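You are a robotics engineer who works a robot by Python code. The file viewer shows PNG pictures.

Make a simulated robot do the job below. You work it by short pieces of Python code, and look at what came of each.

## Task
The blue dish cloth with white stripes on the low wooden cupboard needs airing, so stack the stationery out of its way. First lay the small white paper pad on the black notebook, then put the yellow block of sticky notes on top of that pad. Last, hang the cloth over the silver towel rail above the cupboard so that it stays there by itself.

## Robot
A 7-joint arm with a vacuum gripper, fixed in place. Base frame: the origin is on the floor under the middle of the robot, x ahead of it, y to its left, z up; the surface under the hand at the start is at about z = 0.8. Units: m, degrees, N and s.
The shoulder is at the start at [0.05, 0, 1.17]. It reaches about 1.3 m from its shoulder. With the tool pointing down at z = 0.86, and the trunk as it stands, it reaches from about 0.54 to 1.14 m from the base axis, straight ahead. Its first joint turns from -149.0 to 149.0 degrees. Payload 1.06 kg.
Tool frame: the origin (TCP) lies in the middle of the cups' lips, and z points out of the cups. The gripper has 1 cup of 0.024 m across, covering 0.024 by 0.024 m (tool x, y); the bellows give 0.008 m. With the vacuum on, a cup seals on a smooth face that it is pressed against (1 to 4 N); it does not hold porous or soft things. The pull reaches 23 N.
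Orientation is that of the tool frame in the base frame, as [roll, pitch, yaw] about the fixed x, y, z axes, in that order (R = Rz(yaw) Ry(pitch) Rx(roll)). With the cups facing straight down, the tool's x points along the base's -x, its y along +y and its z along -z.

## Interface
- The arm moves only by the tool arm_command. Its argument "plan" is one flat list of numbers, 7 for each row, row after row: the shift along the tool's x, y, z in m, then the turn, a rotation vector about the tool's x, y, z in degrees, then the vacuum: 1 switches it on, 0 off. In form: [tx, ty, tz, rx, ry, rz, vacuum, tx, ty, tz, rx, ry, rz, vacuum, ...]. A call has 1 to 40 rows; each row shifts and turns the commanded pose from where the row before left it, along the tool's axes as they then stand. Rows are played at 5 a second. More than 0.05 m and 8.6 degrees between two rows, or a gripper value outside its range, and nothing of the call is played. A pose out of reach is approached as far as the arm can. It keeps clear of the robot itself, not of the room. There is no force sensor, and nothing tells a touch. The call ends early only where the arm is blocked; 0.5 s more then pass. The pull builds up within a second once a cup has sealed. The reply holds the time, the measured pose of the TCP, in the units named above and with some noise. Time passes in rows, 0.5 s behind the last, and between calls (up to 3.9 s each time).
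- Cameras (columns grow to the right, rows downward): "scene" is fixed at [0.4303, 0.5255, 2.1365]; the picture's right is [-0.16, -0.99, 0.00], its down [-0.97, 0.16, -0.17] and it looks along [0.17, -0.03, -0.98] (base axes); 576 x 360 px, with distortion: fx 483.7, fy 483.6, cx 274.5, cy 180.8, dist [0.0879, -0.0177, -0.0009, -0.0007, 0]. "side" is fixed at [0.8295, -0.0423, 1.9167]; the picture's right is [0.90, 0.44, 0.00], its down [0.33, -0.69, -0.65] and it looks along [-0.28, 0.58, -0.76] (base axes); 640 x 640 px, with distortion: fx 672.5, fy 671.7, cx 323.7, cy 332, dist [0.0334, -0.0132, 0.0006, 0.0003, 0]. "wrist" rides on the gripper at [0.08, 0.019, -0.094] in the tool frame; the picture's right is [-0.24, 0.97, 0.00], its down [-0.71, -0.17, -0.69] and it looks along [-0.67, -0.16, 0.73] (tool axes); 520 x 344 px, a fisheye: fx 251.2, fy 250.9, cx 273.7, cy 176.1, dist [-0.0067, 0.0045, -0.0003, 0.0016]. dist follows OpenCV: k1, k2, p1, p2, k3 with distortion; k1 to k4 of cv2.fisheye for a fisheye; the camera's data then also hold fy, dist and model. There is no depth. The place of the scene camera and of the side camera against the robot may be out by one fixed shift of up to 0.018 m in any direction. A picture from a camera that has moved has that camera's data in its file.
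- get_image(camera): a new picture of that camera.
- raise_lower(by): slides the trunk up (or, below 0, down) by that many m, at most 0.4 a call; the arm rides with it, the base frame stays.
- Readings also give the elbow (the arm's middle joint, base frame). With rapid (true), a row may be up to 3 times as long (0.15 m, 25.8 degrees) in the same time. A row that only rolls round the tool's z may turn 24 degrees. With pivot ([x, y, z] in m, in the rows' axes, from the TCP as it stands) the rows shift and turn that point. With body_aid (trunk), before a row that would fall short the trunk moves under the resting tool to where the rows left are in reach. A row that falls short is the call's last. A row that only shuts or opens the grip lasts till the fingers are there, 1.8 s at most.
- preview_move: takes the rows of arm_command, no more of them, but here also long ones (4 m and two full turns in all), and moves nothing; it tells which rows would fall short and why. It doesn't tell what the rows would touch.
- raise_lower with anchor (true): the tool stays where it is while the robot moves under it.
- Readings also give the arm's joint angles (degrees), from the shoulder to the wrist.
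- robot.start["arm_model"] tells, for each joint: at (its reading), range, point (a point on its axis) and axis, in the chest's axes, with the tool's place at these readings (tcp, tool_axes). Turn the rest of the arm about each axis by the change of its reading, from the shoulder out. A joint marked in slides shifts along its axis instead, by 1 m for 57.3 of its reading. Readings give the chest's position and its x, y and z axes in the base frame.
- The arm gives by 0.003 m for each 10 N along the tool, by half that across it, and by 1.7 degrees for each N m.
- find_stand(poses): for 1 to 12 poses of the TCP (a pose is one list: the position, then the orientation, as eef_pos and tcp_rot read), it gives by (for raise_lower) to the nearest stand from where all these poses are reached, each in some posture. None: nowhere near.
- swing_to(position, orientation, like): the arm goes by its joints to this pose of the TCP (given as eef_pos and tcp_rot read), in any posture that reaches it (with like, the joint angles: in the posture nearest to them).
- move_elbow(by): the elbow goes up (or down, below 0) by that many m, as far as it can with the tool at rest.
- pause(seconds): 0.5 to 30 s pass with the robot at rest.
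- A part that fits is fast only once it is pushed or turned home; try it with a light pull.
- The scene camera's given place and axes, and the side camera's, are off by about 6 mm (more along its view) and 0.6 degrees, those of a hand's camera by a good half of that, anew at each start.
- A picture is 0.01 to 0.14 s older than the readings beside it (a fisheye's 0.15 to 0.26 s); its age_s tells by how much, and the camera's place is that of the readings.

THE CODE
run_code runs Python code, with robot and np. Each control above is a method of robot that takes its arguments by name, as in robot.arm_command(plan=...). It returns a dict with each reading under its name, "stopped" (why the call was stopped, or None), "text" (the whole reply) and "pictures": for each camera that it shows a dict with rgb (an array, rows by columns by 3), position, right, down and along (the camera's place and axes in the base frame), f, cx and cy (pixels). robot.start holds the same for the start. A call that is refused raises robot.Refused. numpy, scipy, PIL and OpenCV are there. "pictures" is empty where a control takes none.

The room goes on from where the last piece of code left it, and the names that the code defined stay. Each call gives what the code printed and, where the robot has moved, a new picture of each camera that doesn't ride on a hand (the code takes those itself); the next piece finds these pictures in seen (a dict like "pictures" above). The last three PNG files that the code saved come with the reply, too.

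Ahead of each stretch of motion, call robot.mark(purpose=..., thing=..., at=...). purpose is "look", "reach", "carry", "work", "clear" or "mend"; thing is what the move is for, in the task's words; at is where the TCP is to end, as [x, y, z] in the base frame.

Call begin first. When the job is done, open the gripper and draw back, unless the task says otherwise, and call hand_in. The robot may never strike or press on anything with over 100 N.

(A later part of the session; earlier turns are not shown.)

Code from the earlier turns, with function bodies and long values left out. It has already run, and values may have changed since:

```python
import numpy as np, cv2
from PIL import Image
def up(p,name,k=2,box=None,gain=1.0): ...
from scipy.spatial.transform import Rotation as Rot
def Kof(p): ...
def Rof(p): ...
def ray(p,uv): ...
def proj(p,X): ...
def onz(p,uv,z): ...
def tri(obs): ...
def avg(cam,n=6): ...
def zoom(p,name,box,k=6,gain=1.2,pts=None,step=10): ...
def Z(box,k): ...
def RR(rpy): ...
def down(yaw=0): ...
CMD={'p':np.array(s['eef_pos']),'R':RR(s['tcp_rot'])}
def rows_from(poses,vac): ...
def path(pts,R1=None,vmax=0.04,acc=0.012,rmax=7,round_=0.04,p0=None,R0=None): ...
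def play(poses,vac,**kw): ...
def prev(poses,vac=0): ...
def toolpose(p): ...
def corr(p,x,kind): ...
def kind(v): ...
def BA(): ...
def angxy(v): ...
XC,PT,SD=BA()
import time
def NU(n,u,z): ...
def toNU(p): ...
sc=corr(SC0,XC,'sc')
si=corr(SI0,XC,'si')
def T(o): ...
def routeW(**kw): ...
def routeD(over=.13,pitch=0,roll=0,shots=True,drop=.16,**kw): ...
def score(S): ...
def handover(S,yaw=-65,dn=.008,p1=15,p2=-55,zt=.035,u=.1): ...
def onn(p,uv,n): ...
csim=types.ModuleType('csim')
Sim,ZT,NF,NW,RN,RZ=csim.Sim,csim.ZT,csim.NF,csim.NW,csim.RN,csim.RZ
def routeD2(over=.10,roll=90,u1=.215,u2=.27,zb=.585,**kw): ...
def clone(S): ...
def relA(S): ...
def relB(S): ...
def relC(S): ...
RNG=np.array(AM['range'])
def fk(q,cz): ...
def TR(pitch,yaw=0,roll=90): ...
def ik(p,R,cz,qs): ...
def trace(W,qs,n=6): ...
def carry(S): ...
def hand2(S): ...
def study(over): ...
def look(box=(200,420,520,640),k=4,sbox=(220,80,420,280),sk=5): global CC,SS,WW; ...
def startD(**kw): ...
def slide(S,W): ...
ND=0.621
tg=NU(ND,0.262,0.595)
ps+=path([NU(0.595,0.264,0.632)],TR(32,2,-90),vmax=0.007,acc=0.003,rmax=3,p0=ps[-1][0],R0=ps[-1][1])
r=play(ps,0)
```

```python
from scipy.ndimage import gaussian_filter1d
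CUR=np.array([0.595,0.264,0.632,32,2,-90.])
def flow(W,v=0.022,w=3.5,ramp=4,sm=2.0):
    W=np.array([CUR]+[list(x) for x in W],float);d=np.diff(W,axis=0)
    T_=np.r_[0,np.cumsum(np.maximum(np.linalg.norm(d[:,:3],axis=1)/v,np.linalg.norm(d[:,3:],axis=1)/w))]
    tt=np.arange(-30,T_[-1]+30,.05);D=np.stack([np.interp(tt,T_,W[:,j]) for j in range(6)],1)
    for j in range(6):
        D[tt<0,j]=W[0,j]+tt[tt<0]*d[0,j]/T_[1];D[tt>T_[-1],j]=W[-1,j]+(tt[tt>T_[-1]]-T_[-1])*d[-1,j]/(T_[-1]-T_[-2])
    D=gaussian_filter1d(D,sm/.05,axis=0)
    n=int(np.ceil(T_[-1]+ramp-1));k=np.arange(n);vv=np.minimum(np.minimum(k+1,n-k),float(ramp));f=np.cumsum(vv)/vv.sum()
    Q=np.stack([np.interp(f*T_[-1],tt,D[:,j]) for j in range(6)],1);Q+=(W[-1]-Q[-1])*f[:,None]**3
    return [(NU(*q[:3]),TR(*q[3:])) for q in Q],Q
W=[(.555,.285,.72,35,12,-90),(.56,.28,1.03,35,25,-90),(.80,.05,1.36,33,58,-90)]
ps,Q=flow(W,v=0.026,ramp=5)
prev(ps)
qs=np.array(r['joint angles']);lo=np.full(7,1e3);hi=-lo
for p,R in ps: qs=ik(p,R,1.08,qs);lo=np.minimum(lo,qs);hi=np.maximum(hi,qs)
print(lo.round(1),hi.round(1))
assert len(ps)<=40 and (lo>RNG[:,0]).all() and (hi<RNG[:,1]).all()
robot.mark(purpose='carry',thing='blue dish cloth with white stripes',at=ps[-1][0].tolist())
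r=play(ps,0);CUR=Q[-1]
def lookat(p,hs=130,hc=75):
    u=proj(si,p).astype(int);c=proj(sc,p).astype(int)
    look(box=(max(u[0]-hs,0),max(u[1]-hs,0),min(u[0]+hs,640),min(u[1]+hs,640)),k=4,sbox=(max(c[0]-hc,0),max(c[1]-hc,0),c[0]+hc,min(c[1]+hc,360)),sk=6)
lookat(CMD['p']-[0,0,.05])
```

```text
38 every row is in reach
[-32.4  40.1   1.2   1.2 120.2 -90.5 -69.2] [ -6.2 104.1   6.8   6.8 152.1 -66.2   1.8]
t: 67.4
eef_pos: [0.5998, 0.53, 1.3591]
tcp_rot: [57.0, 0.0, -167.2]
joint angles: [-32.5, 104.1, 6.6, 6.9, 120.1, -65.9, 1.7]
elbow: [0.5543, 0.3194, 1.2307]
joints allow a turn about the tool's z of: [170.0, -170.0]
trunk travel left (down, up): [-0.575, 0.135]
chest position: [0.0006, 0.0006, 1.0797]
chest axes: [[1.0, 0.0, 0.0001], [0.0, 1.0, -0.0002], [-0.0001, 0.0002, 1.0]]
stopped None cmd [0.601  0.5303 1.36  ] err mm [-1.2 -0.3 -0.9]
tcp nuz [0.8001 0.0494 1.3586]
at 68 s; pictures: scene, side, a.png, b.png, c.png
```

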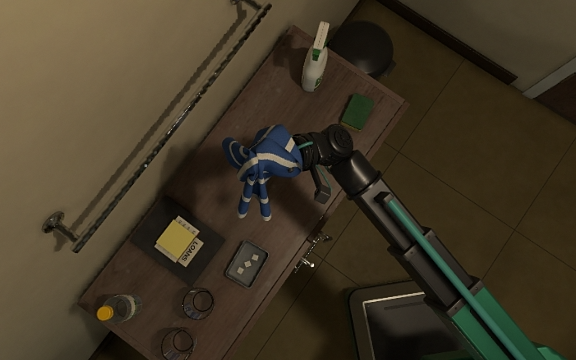

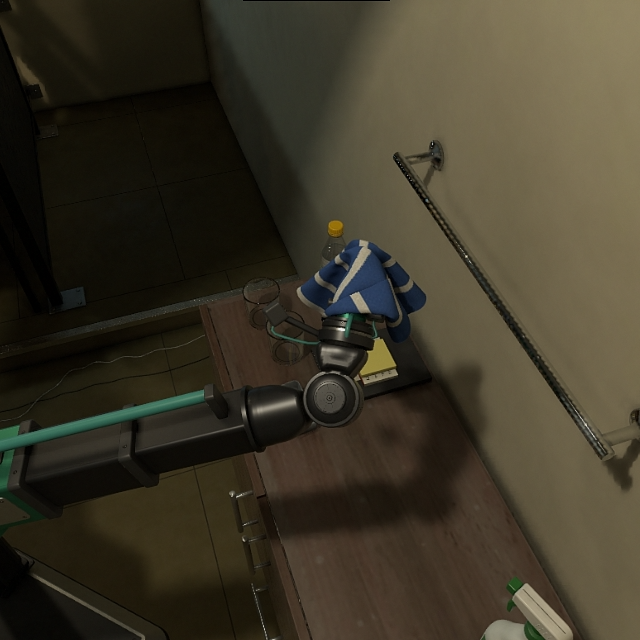

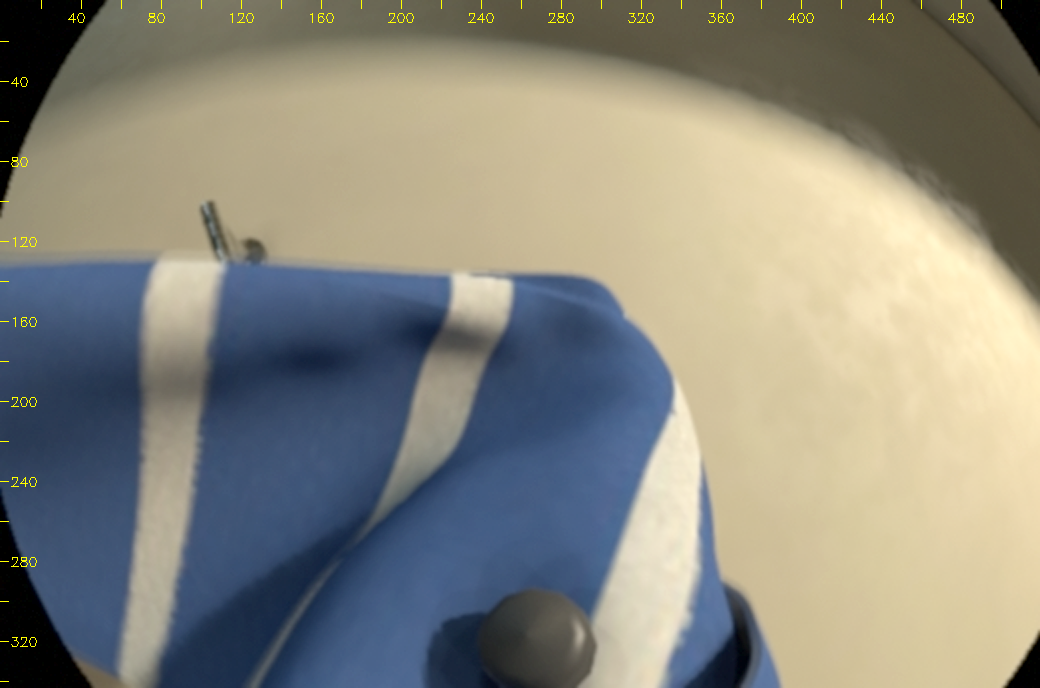

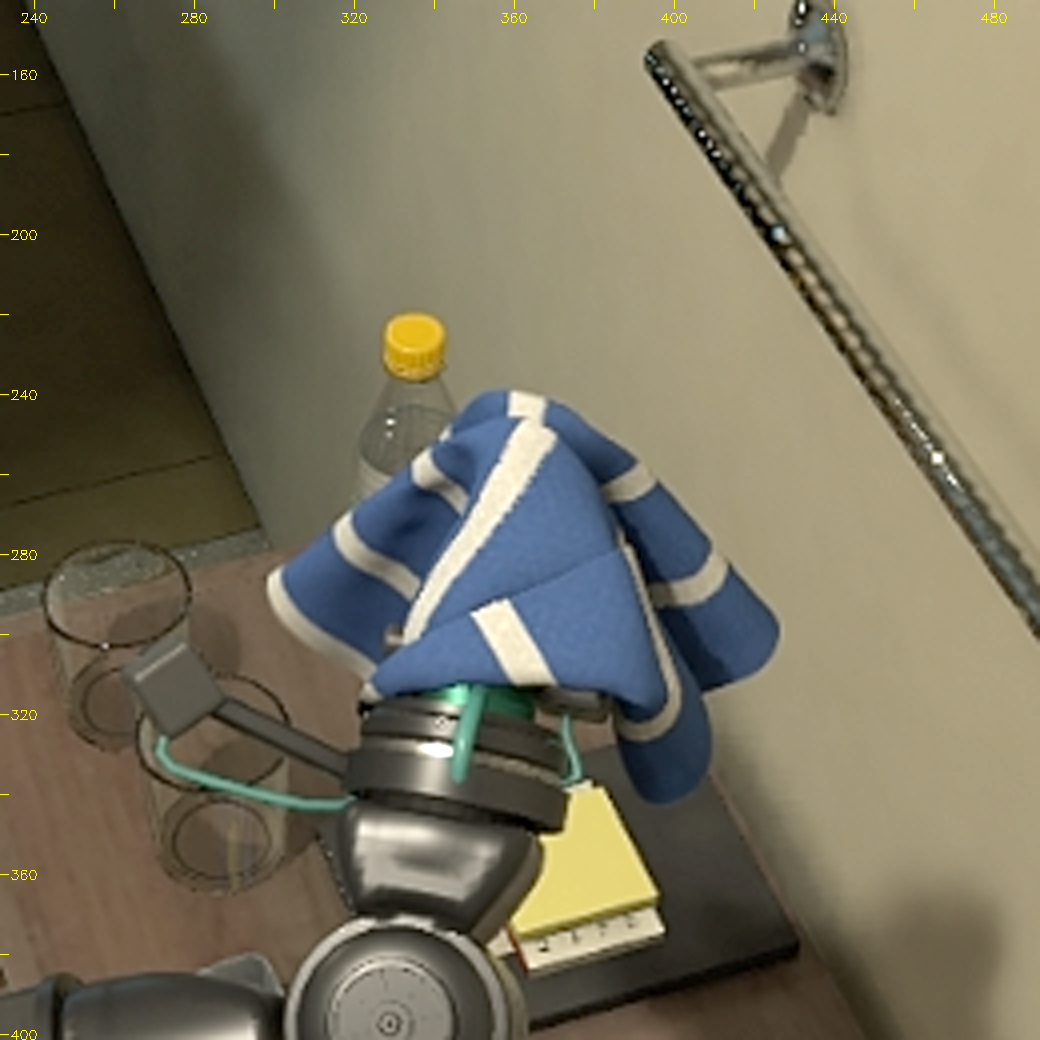

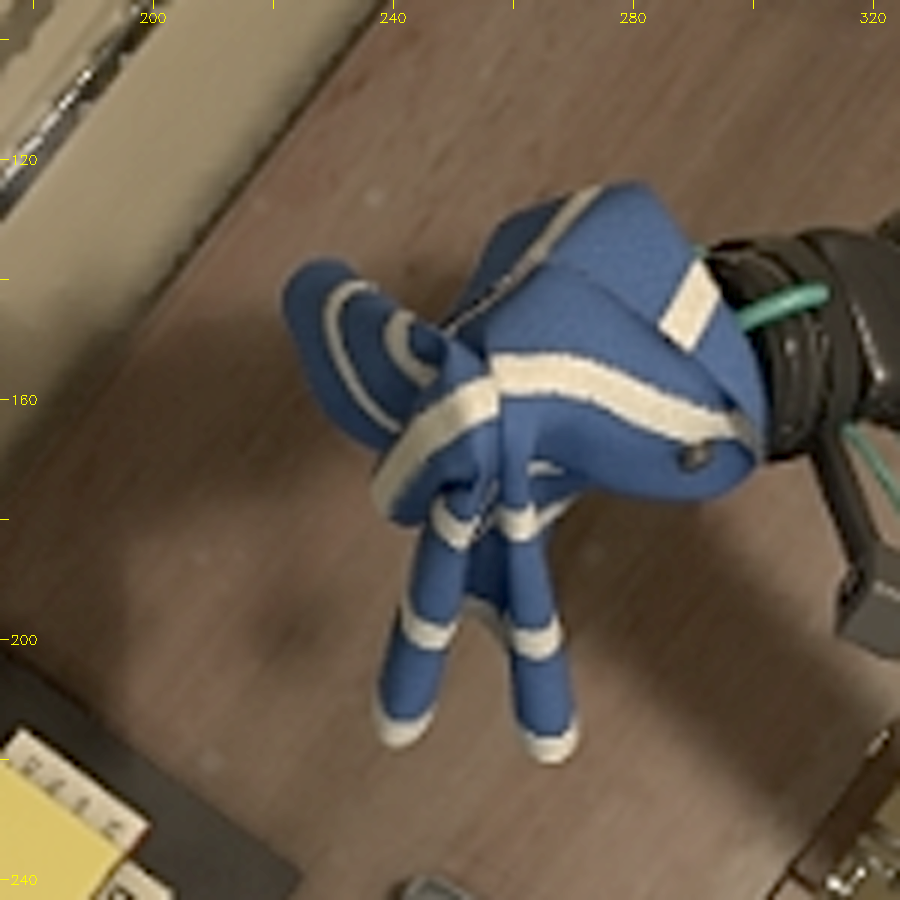

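```python
SIH,SCH,WH=SS,CC,WW
def hangtest(fr,**kw):
    S=Sim(**kw);N=S.N;sv=(np.arange(N)*S.h-fr*.3);r=.0125
    n_=np.where(abs(sv)<r*np.pi/2,r*np.sin(sv/r),np.sign(sv)*r);z_=np.where(abs(sv)<r*np.pi/2,r*np.cos(sv/r),-(abs(sv)-r*np.pi/2))
    S.x[...,0]=RN+n_[:,None];S.x[...,2]=RZ+z_[:,None];S.put([.5,0,1.5,0,0,0]);o=[]
    for k in range(3): S.wait(.6);o.append(round(float((S.x[...,0]>RN).mean()),2) if S.x[...,2].max()>1.2 else -1)
    return o
for kw in(dict(c=.013,mu_r=.5,selfc=False),dict(c=.013,mu_r=.5,selfc=False,dt=.0005)):
    print(kw,[hangtest(f,**kw) for f in(.42,.35,.28)])
def render(S,cam,box,k):
    X=S.x;N=S.N;Rz=Rot.from_euler('z',45,degrees=True).as_matrix();f=2
    g=np.linspace(0,N-1,(N-1)*3+1)
    from scipy.ndimage import map_coordinates
    Y=np.stack([map_coordinates(X[...,j],np.meshgrid(g,g,indexing='ij'),order=1) for j in range(3)],-1)@Rz.T;M=len(g)
    U=(proj(cam,Y.reshape(-1,3)).reshape(M,M,2)-box[:2]+.5)*k;Dp=(Y-cam['position'])@cam['along']
    im=np.full(((box[3]-box[1])*k,(box[2]-box[0])*k,3),200,np.uint8)
    nn=np.cross(Y[1:,1:]-Y[:-1,:-1],Y[:-1,1:]-Y[1:,:-1]);sh=np.abs(nn[...,2])/(np.linalg.norm(nn,axis=-1)+1e-12)*.5+.5
    it=[(Dp[i,j],i,j) for i in range(M-1) for j in range(M-1)];P,R=S.pose
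    for a,b,rr,col in [(P+R@a,P+R@b,rr,(0,150,80)) for a,b,rr in csim.CAPS]+[(a,b,rr,(90,90,90)) for a,b,rr in S.fix[:3]]:
        for t in np.linspace(0,1,int(np.linalg.norm(b-a)/.006)+2):
            p=Rz@(a+(b-a)*t);d=(p-cam['position'])@cam['along'];it.append((d-rr*.3,-1,((proj(cam,p)-box[:2])*k,rr*cam['f']/d*k,col)))
    for d,i,j in sorted(it,key=lambda z:-z[0]):
        if i<0: cv2.circle(im,tuple(int(v) for v in j[0]),int(j[1]),j[2],-1);continue
        col=np.array((240,235,210) if (j/(M-1)*6)%1<.19 else (70,110,190))*sh[i,j]
        cv2.fillPoly(im,[np.array([U[i,j],U[i+1,j],U[i+1,j+1],U[i,j+1]]).round().astype(np.int32)],tuple(int(v) for v in col))
    return im
def replay(**kw):
    S=startD(**kw);S.go([NF-.008,.25,.735,0,0,-90],.9);S.go([NF-.008,.262,.70,0,0,-90],.6);S.go([NF-.008,.262,.595,0,0,-90],1.8);S.wait(.2)
    S.go([NF-.012,.262,.612,26,0,-90],.6);S.free();S.go([.555,.285,.72,35,12,-90],.8);S.go([.56,.28,1.03,35,25,-90],1.);S.go([.8,.05,1.36,33,58,-90],1.4);S.wait(.2);return S
def both(S): return np.vstack([render(S,si,np.array([280,220,440,380]),2),render(S,sc,np.array([180,90,340,250]),2)])
def real(): return np.vstack([cv2.resize(SIH['rgb'][220:380,280:440],None,fx=2,fy=2),cv2.resize(SCH['rgb'][90:250,180:340],None,fx=2,fy=2)])
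ENS=[];t=time.time()
for kw in(dict(c=.012,mu_t=.6,mu_r=.6,mu_c=1.1),dict(c=.016,mu_t=.55,mu_r=.55,mu_c=1.1,seed=1),dict(c=.02,mu_t=.6,mu_r=.6,mu_c=1.1,seed=2),dict(c=.016,mu_t=.55,mu_r=.55,mu_c=1.1,seed=3,selfc=False)):
    ENS.append(replay(**kw));print(round(time.time()-t))
Image.fromarray(np.hstack([real()]+[both(S) for S in ENS])).save('a.png')
```

```text
{'c': 0.013, 'mu_r': 0.5, 'selfc': False} [[0.62, 0.62, 0.62], [0.67, 0.71, 0.76], [0.86, -1, -1]]
{'c': 0.013, 'mu_r': 0.5, 'selfc': False, 'dt': 0.0005} [[0.62, 0.62, 0.62], [0.71, 0.71, 0.71], [-1, -1, -1]]
12
27
39
50
at 68 s; pictures: a.png
```

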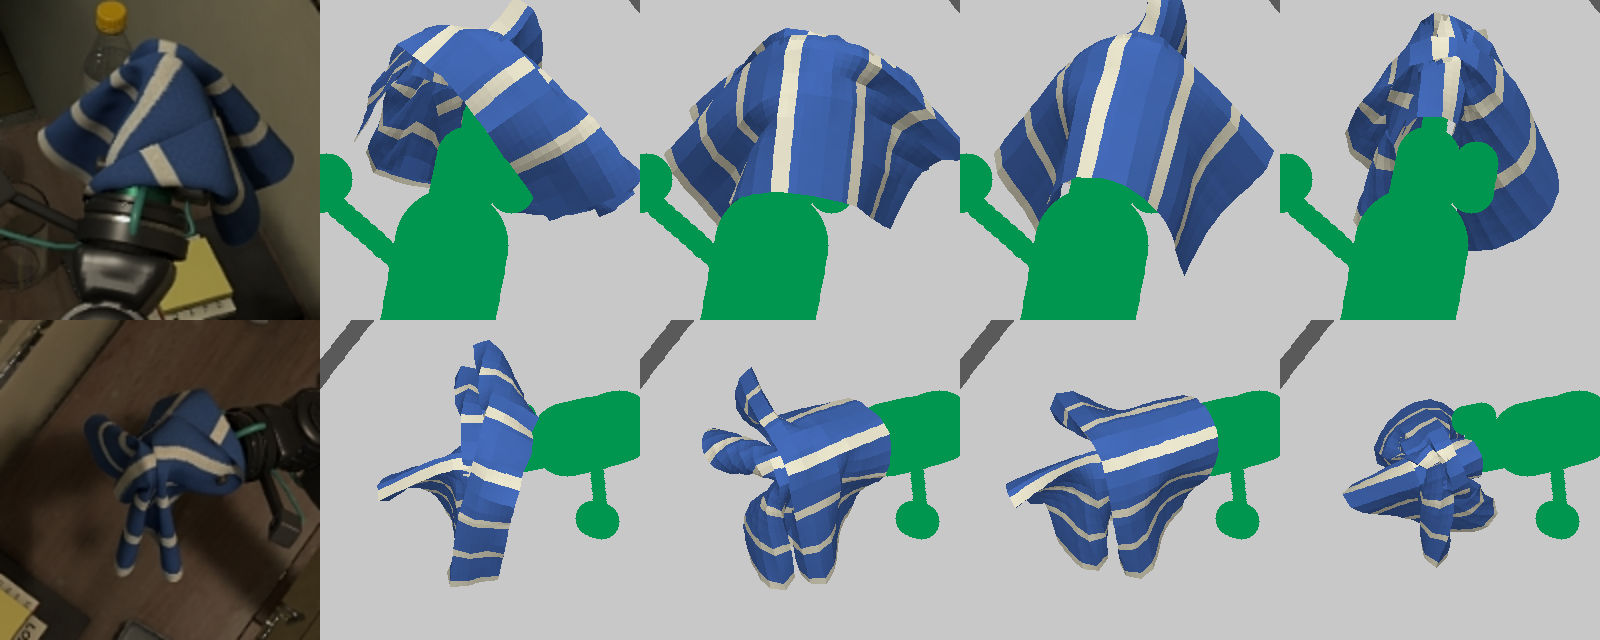

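```python
t=time.time()
for kw in(dict(c=.014,mu_t=.5,mu_r=.5,mu_c=1.,seed=4),dict(c=.018,mu_t=.45,mu_r=.45,mu_c=1.,seed=5),dict(c=.02,mu_t=.5,mu_r=.5,mu_c=1.,seed=6,selfc=False)):
    ENS.append(replay(**kw))
AB=[]
for S in ENS:
    S=clone(S);S.go([.93,-.08,RZ+.215,25,75,-90],1.2);AB.append(S)
print(time.time()-t)
Image.fromarray(np.hstack([real()]+[both(S) for S in ENS[4:]])).save('a.png')
def hand3(S,dn=.006,roll=-90,tz=.028,u0=-.11,sw=.08,pl=-18,shots=False):
    S=clone(S)
    S.go([RN+dn,u0,RZ+.195,15,84,roll],.7)
    S.go([RN+dn,u0+sw*.4,RZ+.10,3,87,roll],.8);S.go([RN+dn,u0+sw,RZ+tz+.003,pl,88,roll],.9);S.shot('low',sz=200)
    S.go([RN+dn*.7,u0+sw+.05,RZ+tz,-55,88,roll],1.0);S.shot('mid',sz=200);S.go([RN+dn*.5,u0+sw+.17,RZ+tz,-80,88,roll],1.3);S.go([RN-.03,u0+sw+.21,RZ+.10,-80,88,roll],.4);S.wait(.5);S.shot('end',sz=200);return S
def trial(f,**kw):
    o=[];ims=[]
    for S in AB:
        Q=f(S,**kw);sc_=score(Q);o.append(float(sc_['back']) if 1.1<sc_['z']<1.27 else ('x%.2f'%sc_['z']));ims.append(np.hstack([im[200:] for im in Q.shots]))
    print(kw,o);return ims
```

```text
48.364623069763184
at 68 s; pictures: a.png
```

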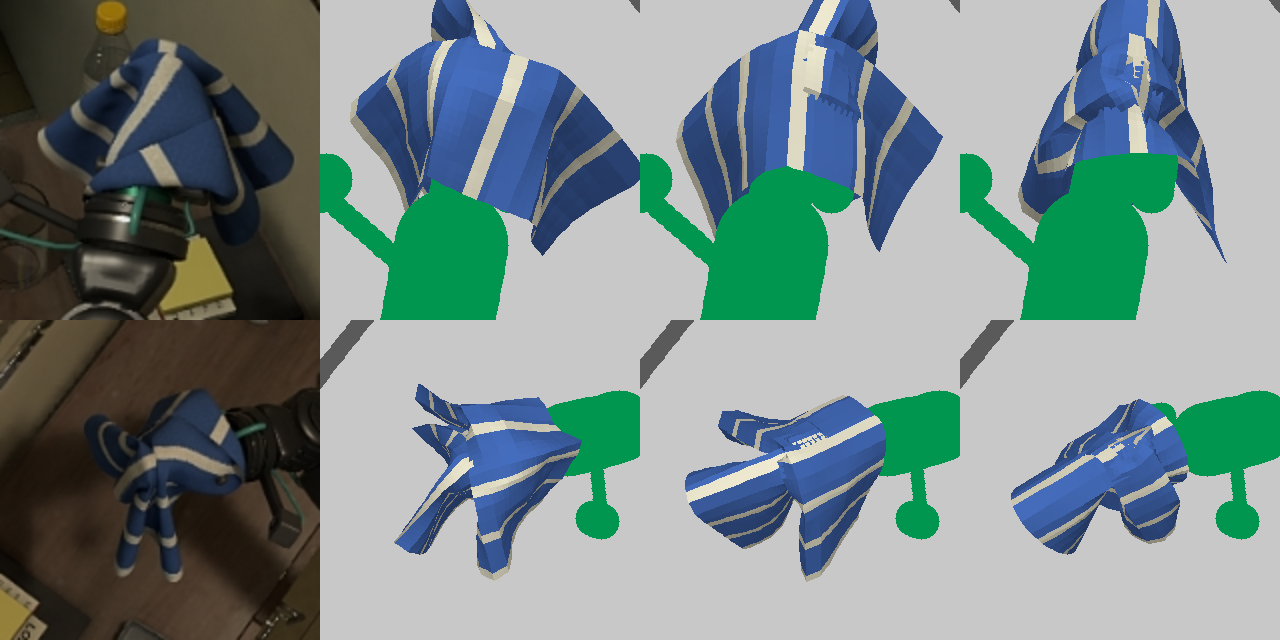

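```python
A=trial(hand3);B=trial(hand3,roll=-55)
Image.fromarray(np.hstack([np.vstack(A),np.vstack(B)])).save('a.png')
```

```text
{} [0.5, 0.5, 0.52, 0.41, 'x0.82', 0.44, 0.55]
{'roll': -55} ['x0.83', 0.5, 0.51, 0.49, 0.65, 'x1.01', 0.62]
at 68 s; pictures: a.png
```

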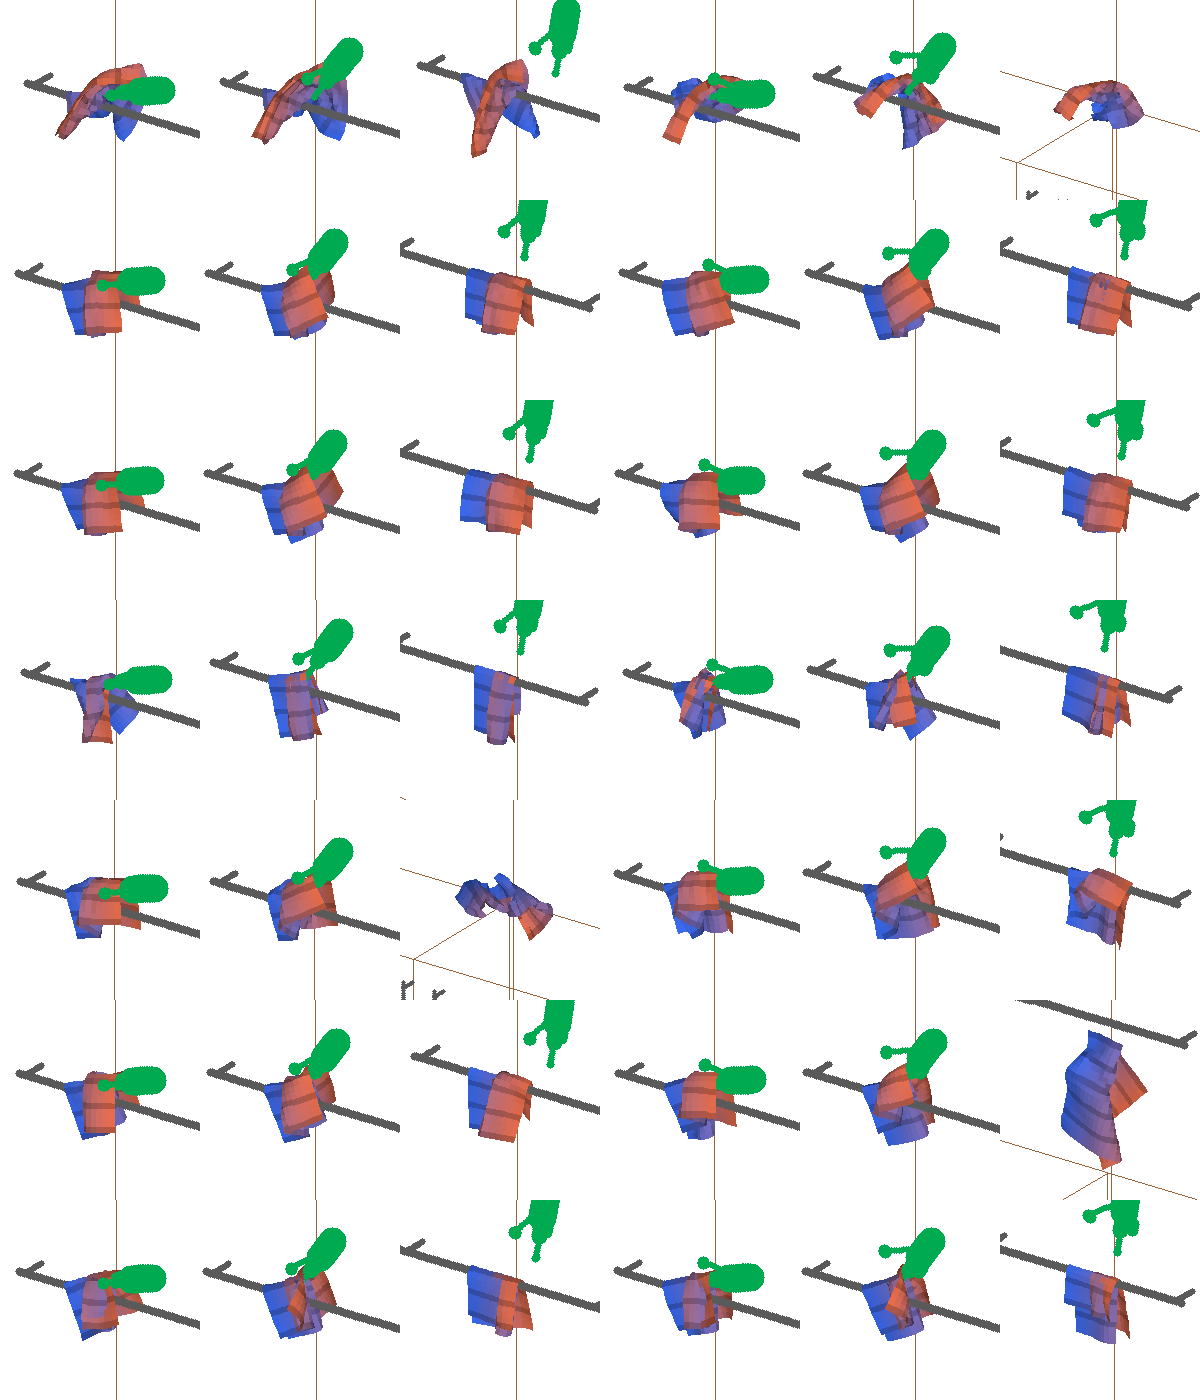

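```python
A=trial(hand3,dn=.014);B=trial(hand3,dn=.0,sw=.14,u0=-.14)
```

```text
{'dn': 0.014} ['x0.82', 0.5, 0.51, 0.36, 0.62, 0.44, 0.72]
{'dn': 0.0, 'sw': 0.14, 'u0': -0.14} ['x0.82', 0.45, 0.53, 0.39, 0.51, 'x0.81', 0.48]
at 68 s; pictures: none, as the robot has not moved
```

```python
W=[(RN+.008,-.04,1.45,16,84,-85)]
robot.mark(purpose='carry',thing='blue dish cloth with white stripes',at=NU(*W[0][:3]).tolist())
r=robot.raise_lower(by=0.09);print(r['text'])
CMD['p']=CMD['p']+[0,0,.09];CUR=CUR+[0,0,.09,0,0,0]
assert np.linalg.norm(CMD['p']-r['eef_pos'])<.006
ps,Q=flow([(.93,-.025,1.465,22,77,-87)]+W,v=0.018,w=3,ramp=5)
prev(ps)
r=play(ps,0);CUR=Q[-1]
lookat(CMD['p']-[0,0,.07],hs=140,hc=80)
```

```text
t: 70.0
eef_pos: [0.6003, 0.5318, 1.4478]
tcp_rot: [57.0, 0.0, -167.2]
joint angles: [-32.5, 104.0, 6.5, 6.9, 120.2, -65.9, 1.6]
elbow: [0.5564, 0.3201, 1.3195]
trunk travel left (down, up): [-0.665, 0.045]
chest position: [0.0005, -0.0007, 1.1706]
chest axes: [[1.0, 0.0, 0.0001], [0.0, 1.0, -0.0002], [-0.0001, 0.0002, 1.0]]
16 every row is in reach
t: 73.6
eef_pos: [0.6707, 0.7279, 1.4485]
tcp_rot: [74.2, -4.9, -139.7]
joint angles: [-38.3, 103.5, 13.8, 14.1, 105.4, -87.0, 18.3]
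elbow: [0.7131, 0.5227, 1.3751]
joints allow a turn about the tool's z of: [150.0, -190.0]
trunk travel left (down, up): [-0.665, 0.045]
chest position: [0.0006, -0.0008, 1.1707]
chest axes: [[1.0, 0.0, 0.0], [0.0, 1.0, -0.0001], [0.0, 0.0001, 1.0]]
stopped None cmd [0.6714 0.728  1.45  ] err mm [-0.7 -0.1 -1.5]
tcp nuz [ 0.9903 -0.0394  1.4495]
at 74 s; pictures: scene, side, a.png, b.png, c.png
```

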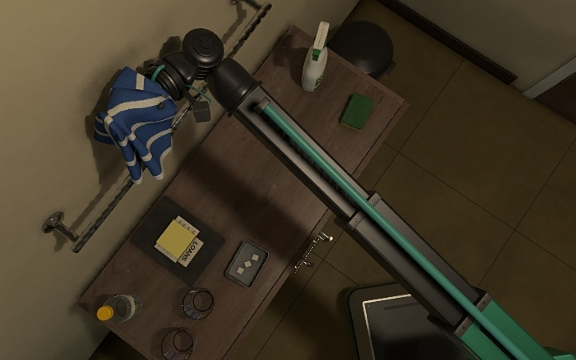

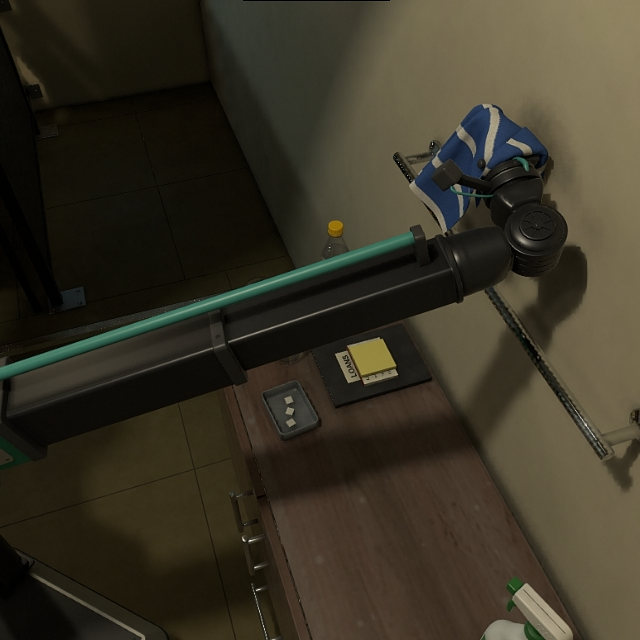

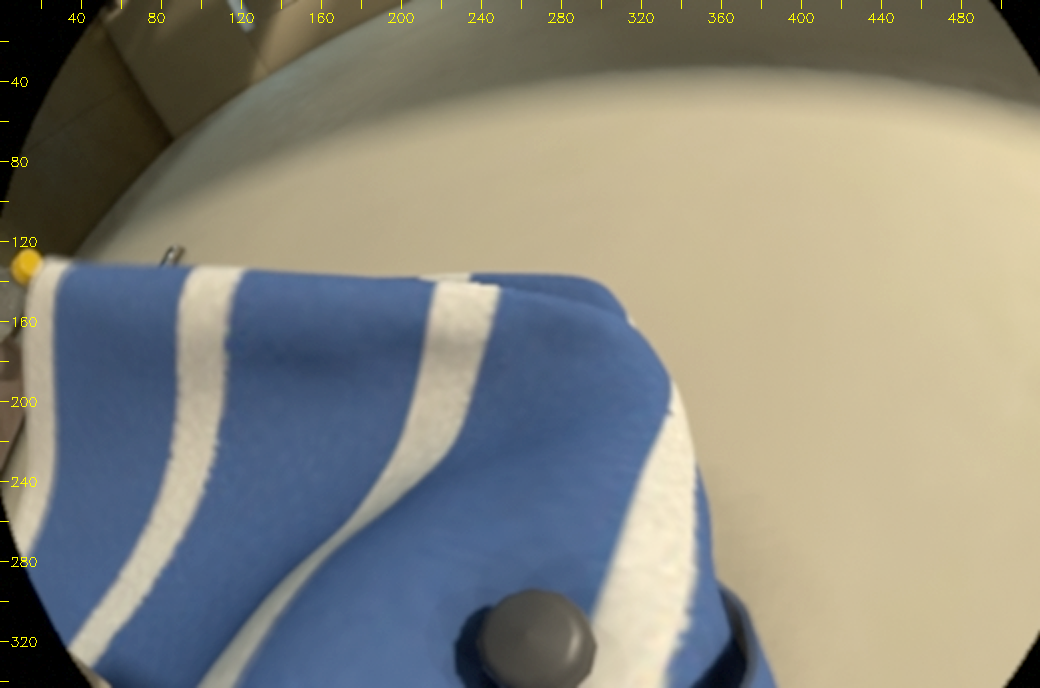

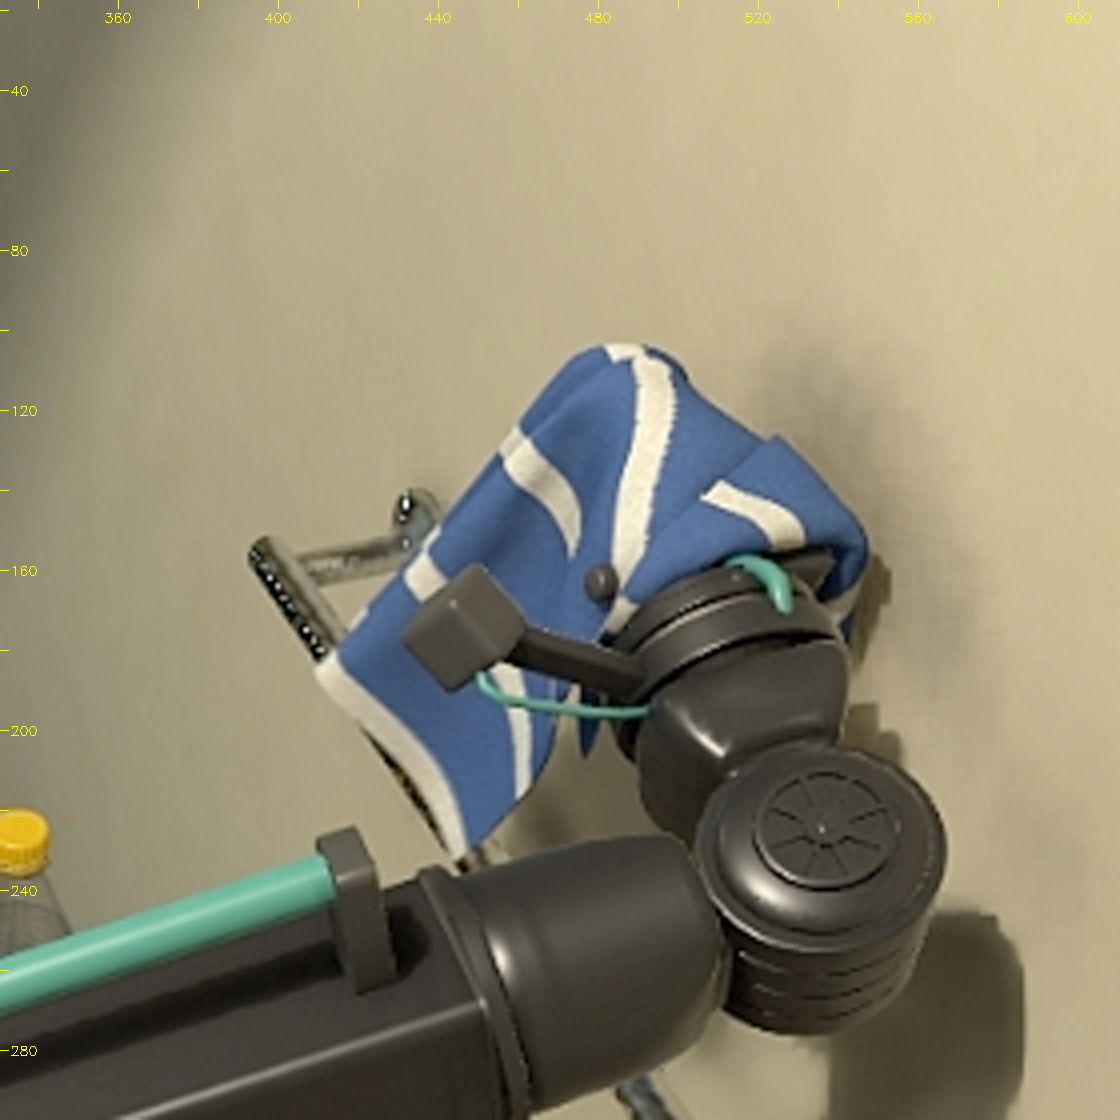

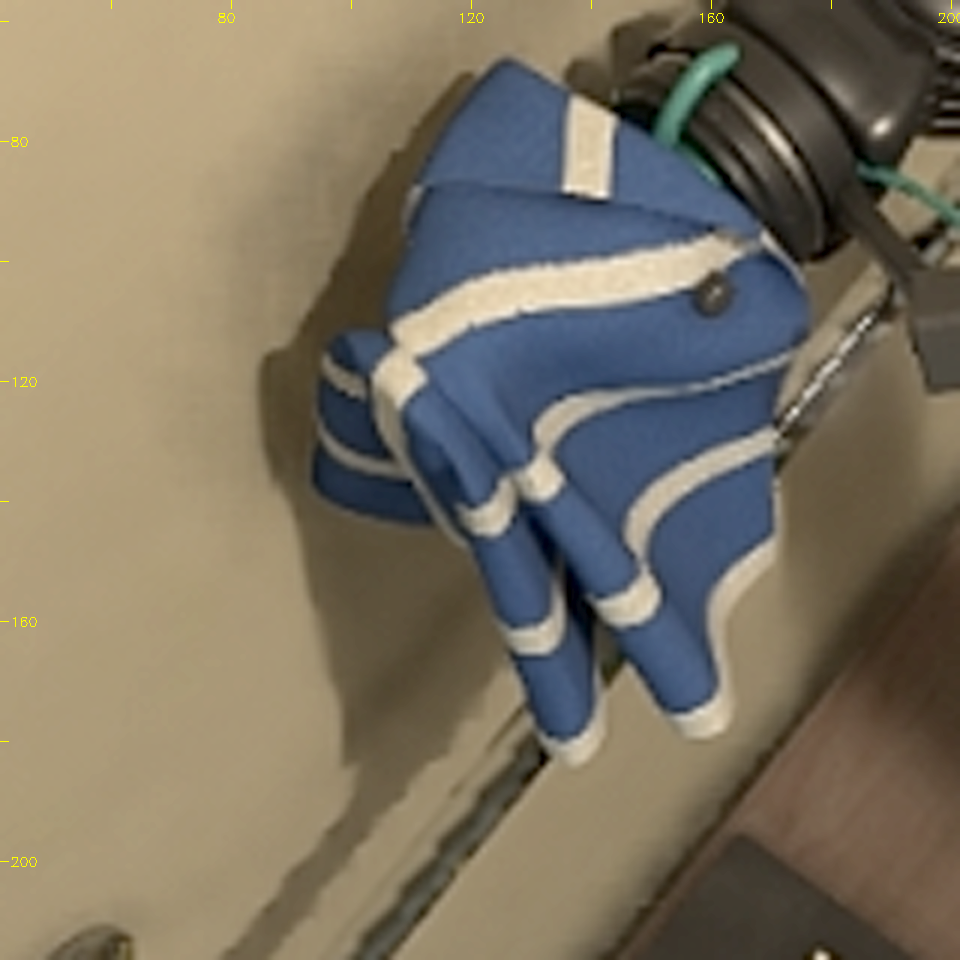

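```python
a=Z((331,18),4);b=Z((42,57),6)
for nm,(u,v) in dict(rearleft=(a(455,862),b(775,542)),flute2=(a(318,672),b(712,732)),s1hem=(a(523,797),b(777,440)),piece=(a(710,487),b(585,195)),apex=(a(630,350),b(398,365)),s2f=(a(512,452),b(540,480))).items():
    print(nm,T([(si,u),(sc,v)]))
for z in(1.27,1.29,1.31,1.33): print(z,'dark tip',toNU(onz(si,a(585,755),z)).round(3),'right flute',toNU(onz(sc,b(320,495),z)).round(3),'flute1',toNU(onz(sc,b(572,760),z)).round(3),'shadow tip',toNU(onz(sc,b(345,765),z)).round(3))
zoom(SS,'a.png',(430,150,510,250),10,gain=2.2)
print(T([(si,a(822,828)),(sc,Z((0,0),1)(202,42))]))
```

```text
rearleft (array([9.4370e-01, 1.0000e-04, 1.2946e+00]), [[0.7, -0.2], [0.3, 0.4]])
flute2 (array([ 0.9103, -0.0576,  1.3426]), [[-0.4, 0.1], [-0.2, -0.3]])
s1hem (array([0.9496, 0.0216, 1.3389]), [[-0.6, 0.2], [-0.3, -0.4]])
piece (array([0.9867, 0.0313, 1.456 ]), [[-0.3, 0.1], [-0.1, -0.2]])
apex (array([ 0.9919, -0.0313,  1.4645]), [[0.1, -0.0], [0.1, 0.0]])
s2f (array([ 0.9574, -0.0327,  1.4352]), [[0.4, -0.1], [0.2, 0.2]])
1.27 dark tip [ 1.03  -0.062  1.27 ] right flute [ 1.075 -0.068  1.27 ] flute1 [ 0.96  -0.089  1.27 ] shadow tip [ 1.015 -0.13   1.27 ]
1.29 dark tip [ 1.015 -0.041  1.29 ] right flute [ 1.066 -0.068  1.29 ] flute1 [ 0.954 -0.088  1.29 ] shadow tip [ 1.007 -0.129  1.29 ]
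1.31 dark tip [ 1.001 -0.021  1.31 ] right flute [ 1.057 -0.068  1.31 ] flute1 [ 0.947 -0.088  1.31 ] shadow tip [ 0.999 -0.127  1.31 ]
1.33 dark tip [ 0.986 -0.     1.33 ] right flute [ 1.048 -0.068  1.33 ] flute1 [ 0.941 -0.087  1.33 ] shadow tip [ 0.992 -0.126  1.33 ]
(array([0.9634, 0.1539, 1.4312]), [[2.9, -1.0], [1.1, 1.8]])
at 74 s; pictures: a.png
```

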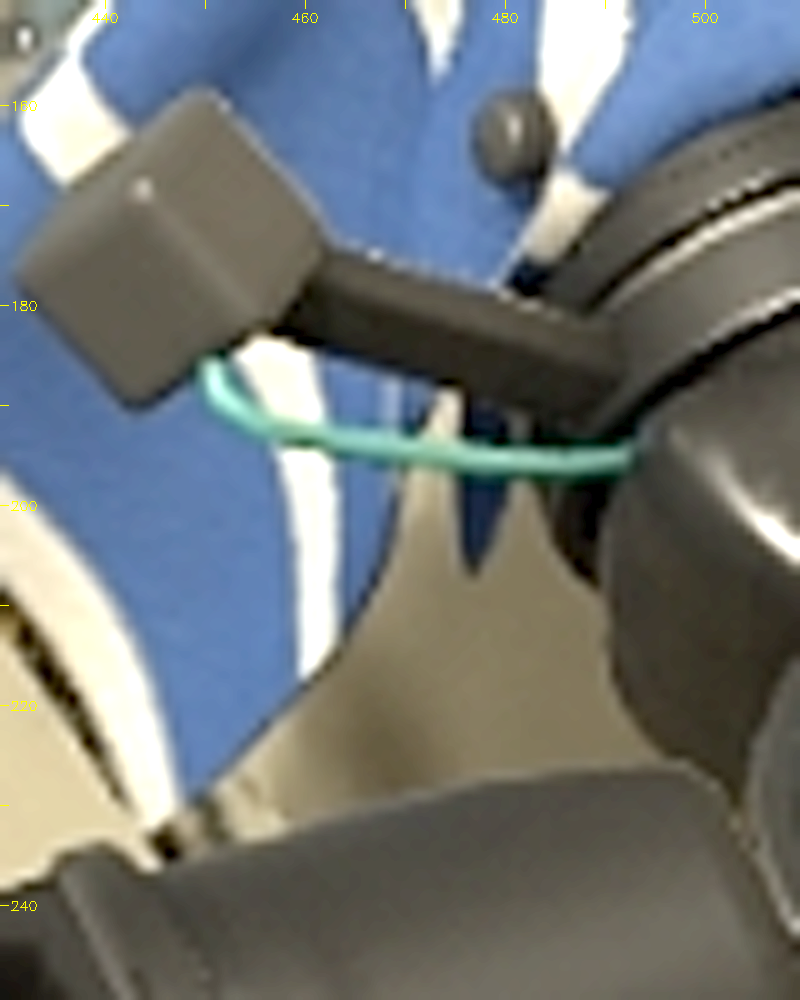

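```python
W=[(RN+.007,-.012,RZ+.105,3,87,-82),(RN+.007,.012,RZ+.062,-10,88,-80)]
ps,Q=flow(W,v=0.011,w=2.5,ramp=4)
prev(ps)
robot.mark(purpose='carry',thing='blue dish cloth with white stripes',at=ps[-1][0].tolist())
r=play(ps,0);CUR=Q[-1]
def lookrail(): look(box=(370,130,610,400),k=4,sbox=(80,30,240,210),sk=6)
lookrail()
```

```text
18 every row is in reach
t: 78.2
eef_pos: [0.7084, 0.691, 1.3058]
tcp_rot: [100.5, -9.9, -139.0]
joint angles: [-35.0, 100.1, 14.0, 14.4, 81.0, -99.3, 18.7]
elbow: [0.7551, 0.4939, 1.3246]
joints allow a turn about the tool's z of: [150.0, -190.0]
trunk travel left (down, up): [-0.665, 0.045]
chest position: [0.0005, -0.0008, 1.1707]
chest axes: [[1.0, 0.0, 0.0001], [0.0, 1.0, -0.0001], [-0.0001, 0.0001, 1.0]]
stopped None cmd [0.7075 0.6905 1.308 ] err mm [ 0.9  0.5 -2.2]
tcp nuz [0.9892 0.0112 1.3064]
at 79 s; pictures: scene, side, a.png, b.png, c.png
```

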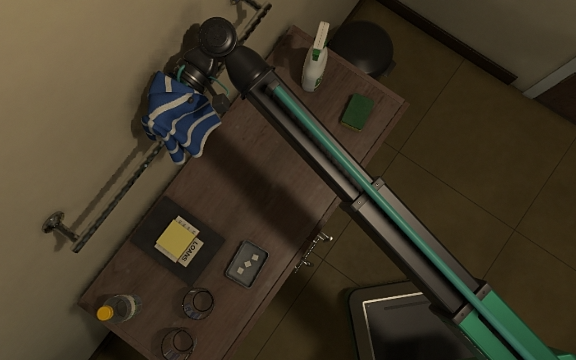

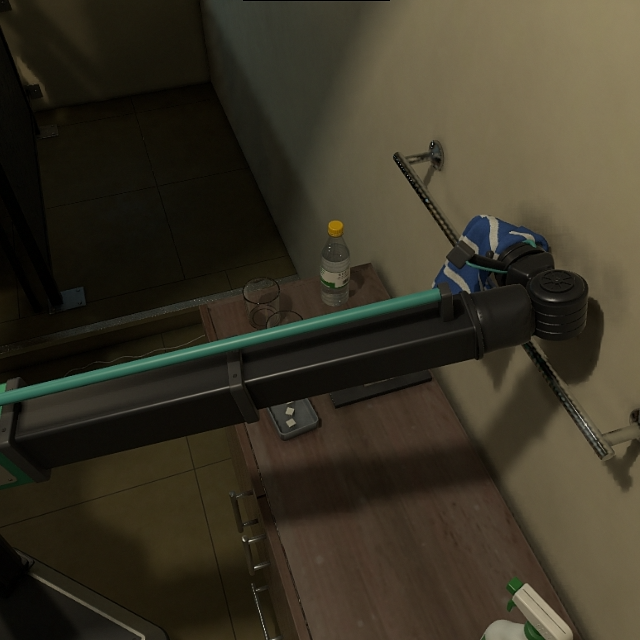

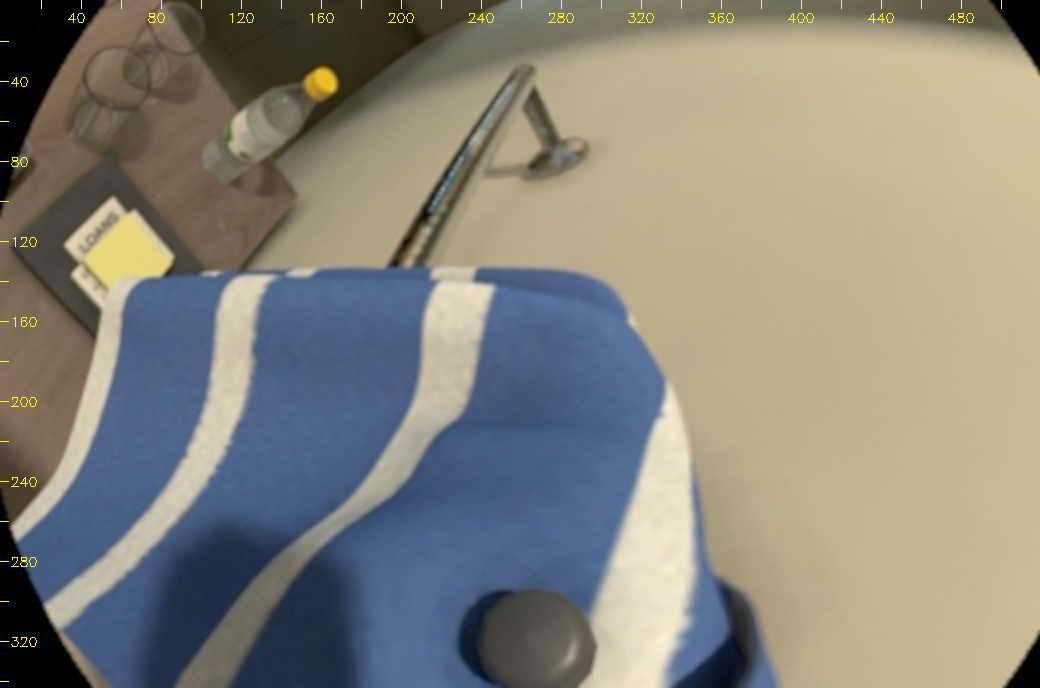

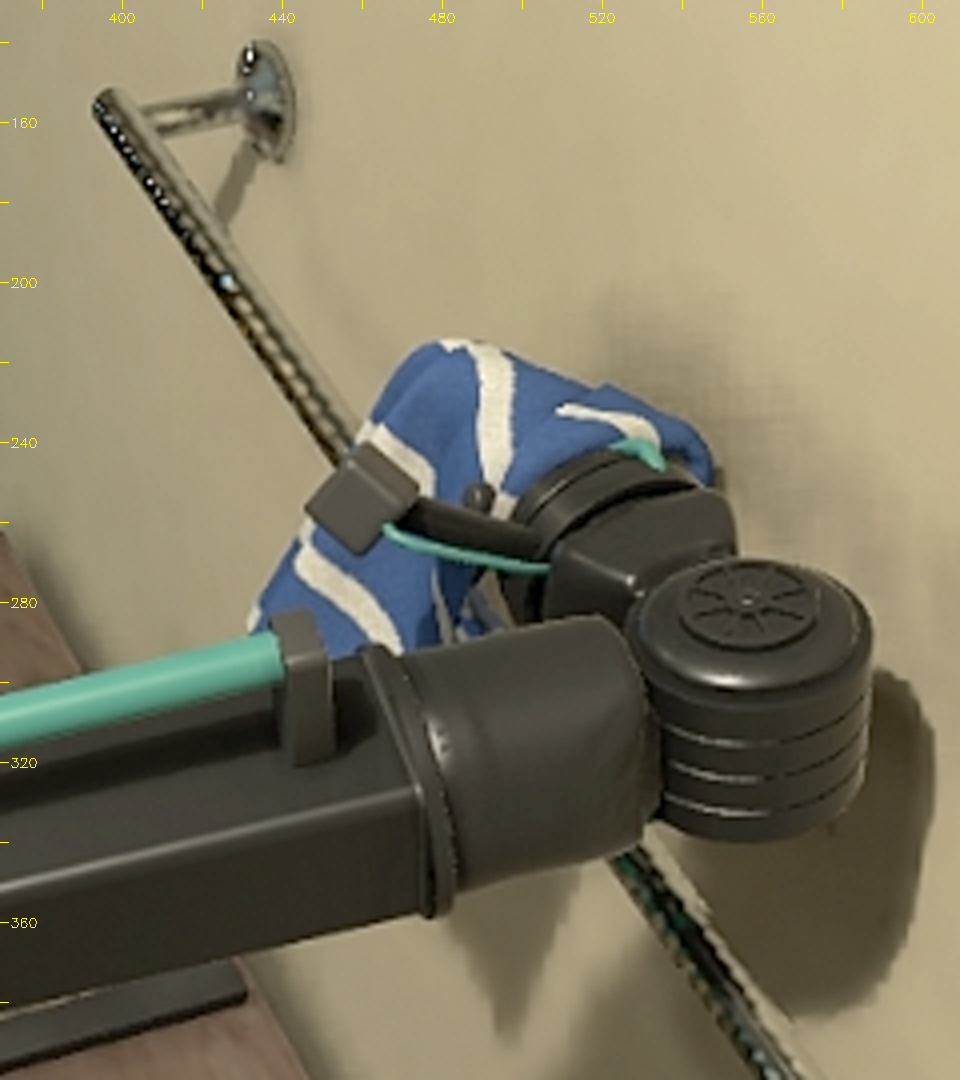

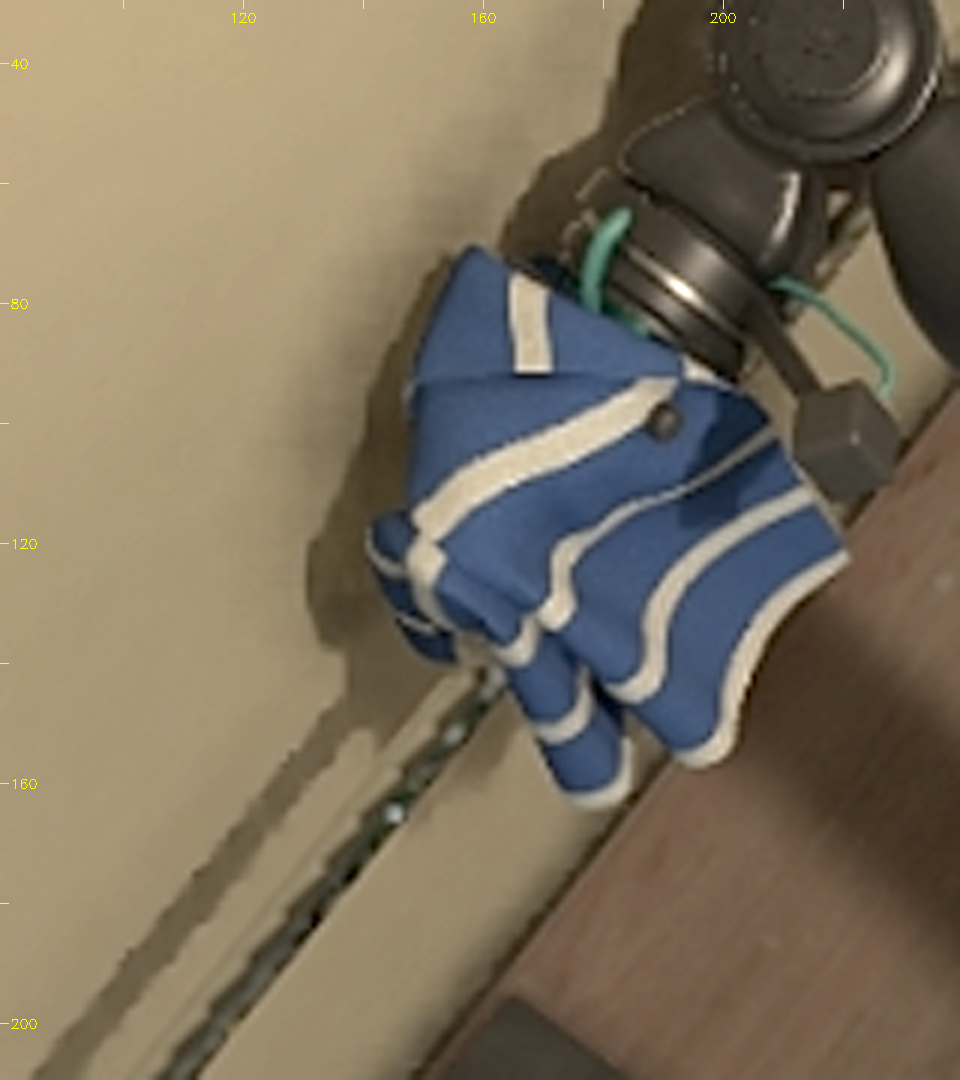

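```python
ww=corr(WW,XC,'w');print(proj(ww,[NU(RN,-.253,RZ),NU(RN,-.08,RZ)])*2+1,'seen (523,70),(409,262)')
W=[(RN+.008,.032,RZ+.033,-24,88,-68),(RN+.008,.045,RZ+.031,-38,88,-66)]
ps,Q=flow(W,v=0.007,w=2.8,ramp=3)
prev(ps)
robot.mark(purpose='carry',thing='blue dish cloth with white stripes',at=ps[-1][0].tolist())
r=play(ps,0);CUR=Q[-1]
lookrail()
```

```text
[[526.21232928  69.28414119]
 [451.73354693 191.00805863]] seen (523,70),(409,262)
14 every row is in reach
t: 81.9
eef_pos: [0.7316, 0.668, 1.2751]
tcp_rot: [130.6, -18.8, -152.5]
joint angles: [-35.3, 103.1, 14.4, 14.7, 53.5, -104.0, 29.9]
elbow: [0.7586, 0.4995, 1.3707]
joints allow a turn about the tool's z of: [140.0, -200.0]
trunk travel left (down, up): [-0.665, 0.045]
chest position: [0.0006, -0.0007, 1.1707]
chest axes: [[1.0, 0.0, 0.0], [0.0, 1.0, -0.0001], [0.0, 0.0001, 1.0]]
stopped None cmd [0.7315 0.6679 1.277 ] err mm [ 0.1  0.1 -1.9]
tcp nuz [0.9902 0.0446 1.2764]
at 82 s; pictures: scene, side, a.png, b.png, c.png
```

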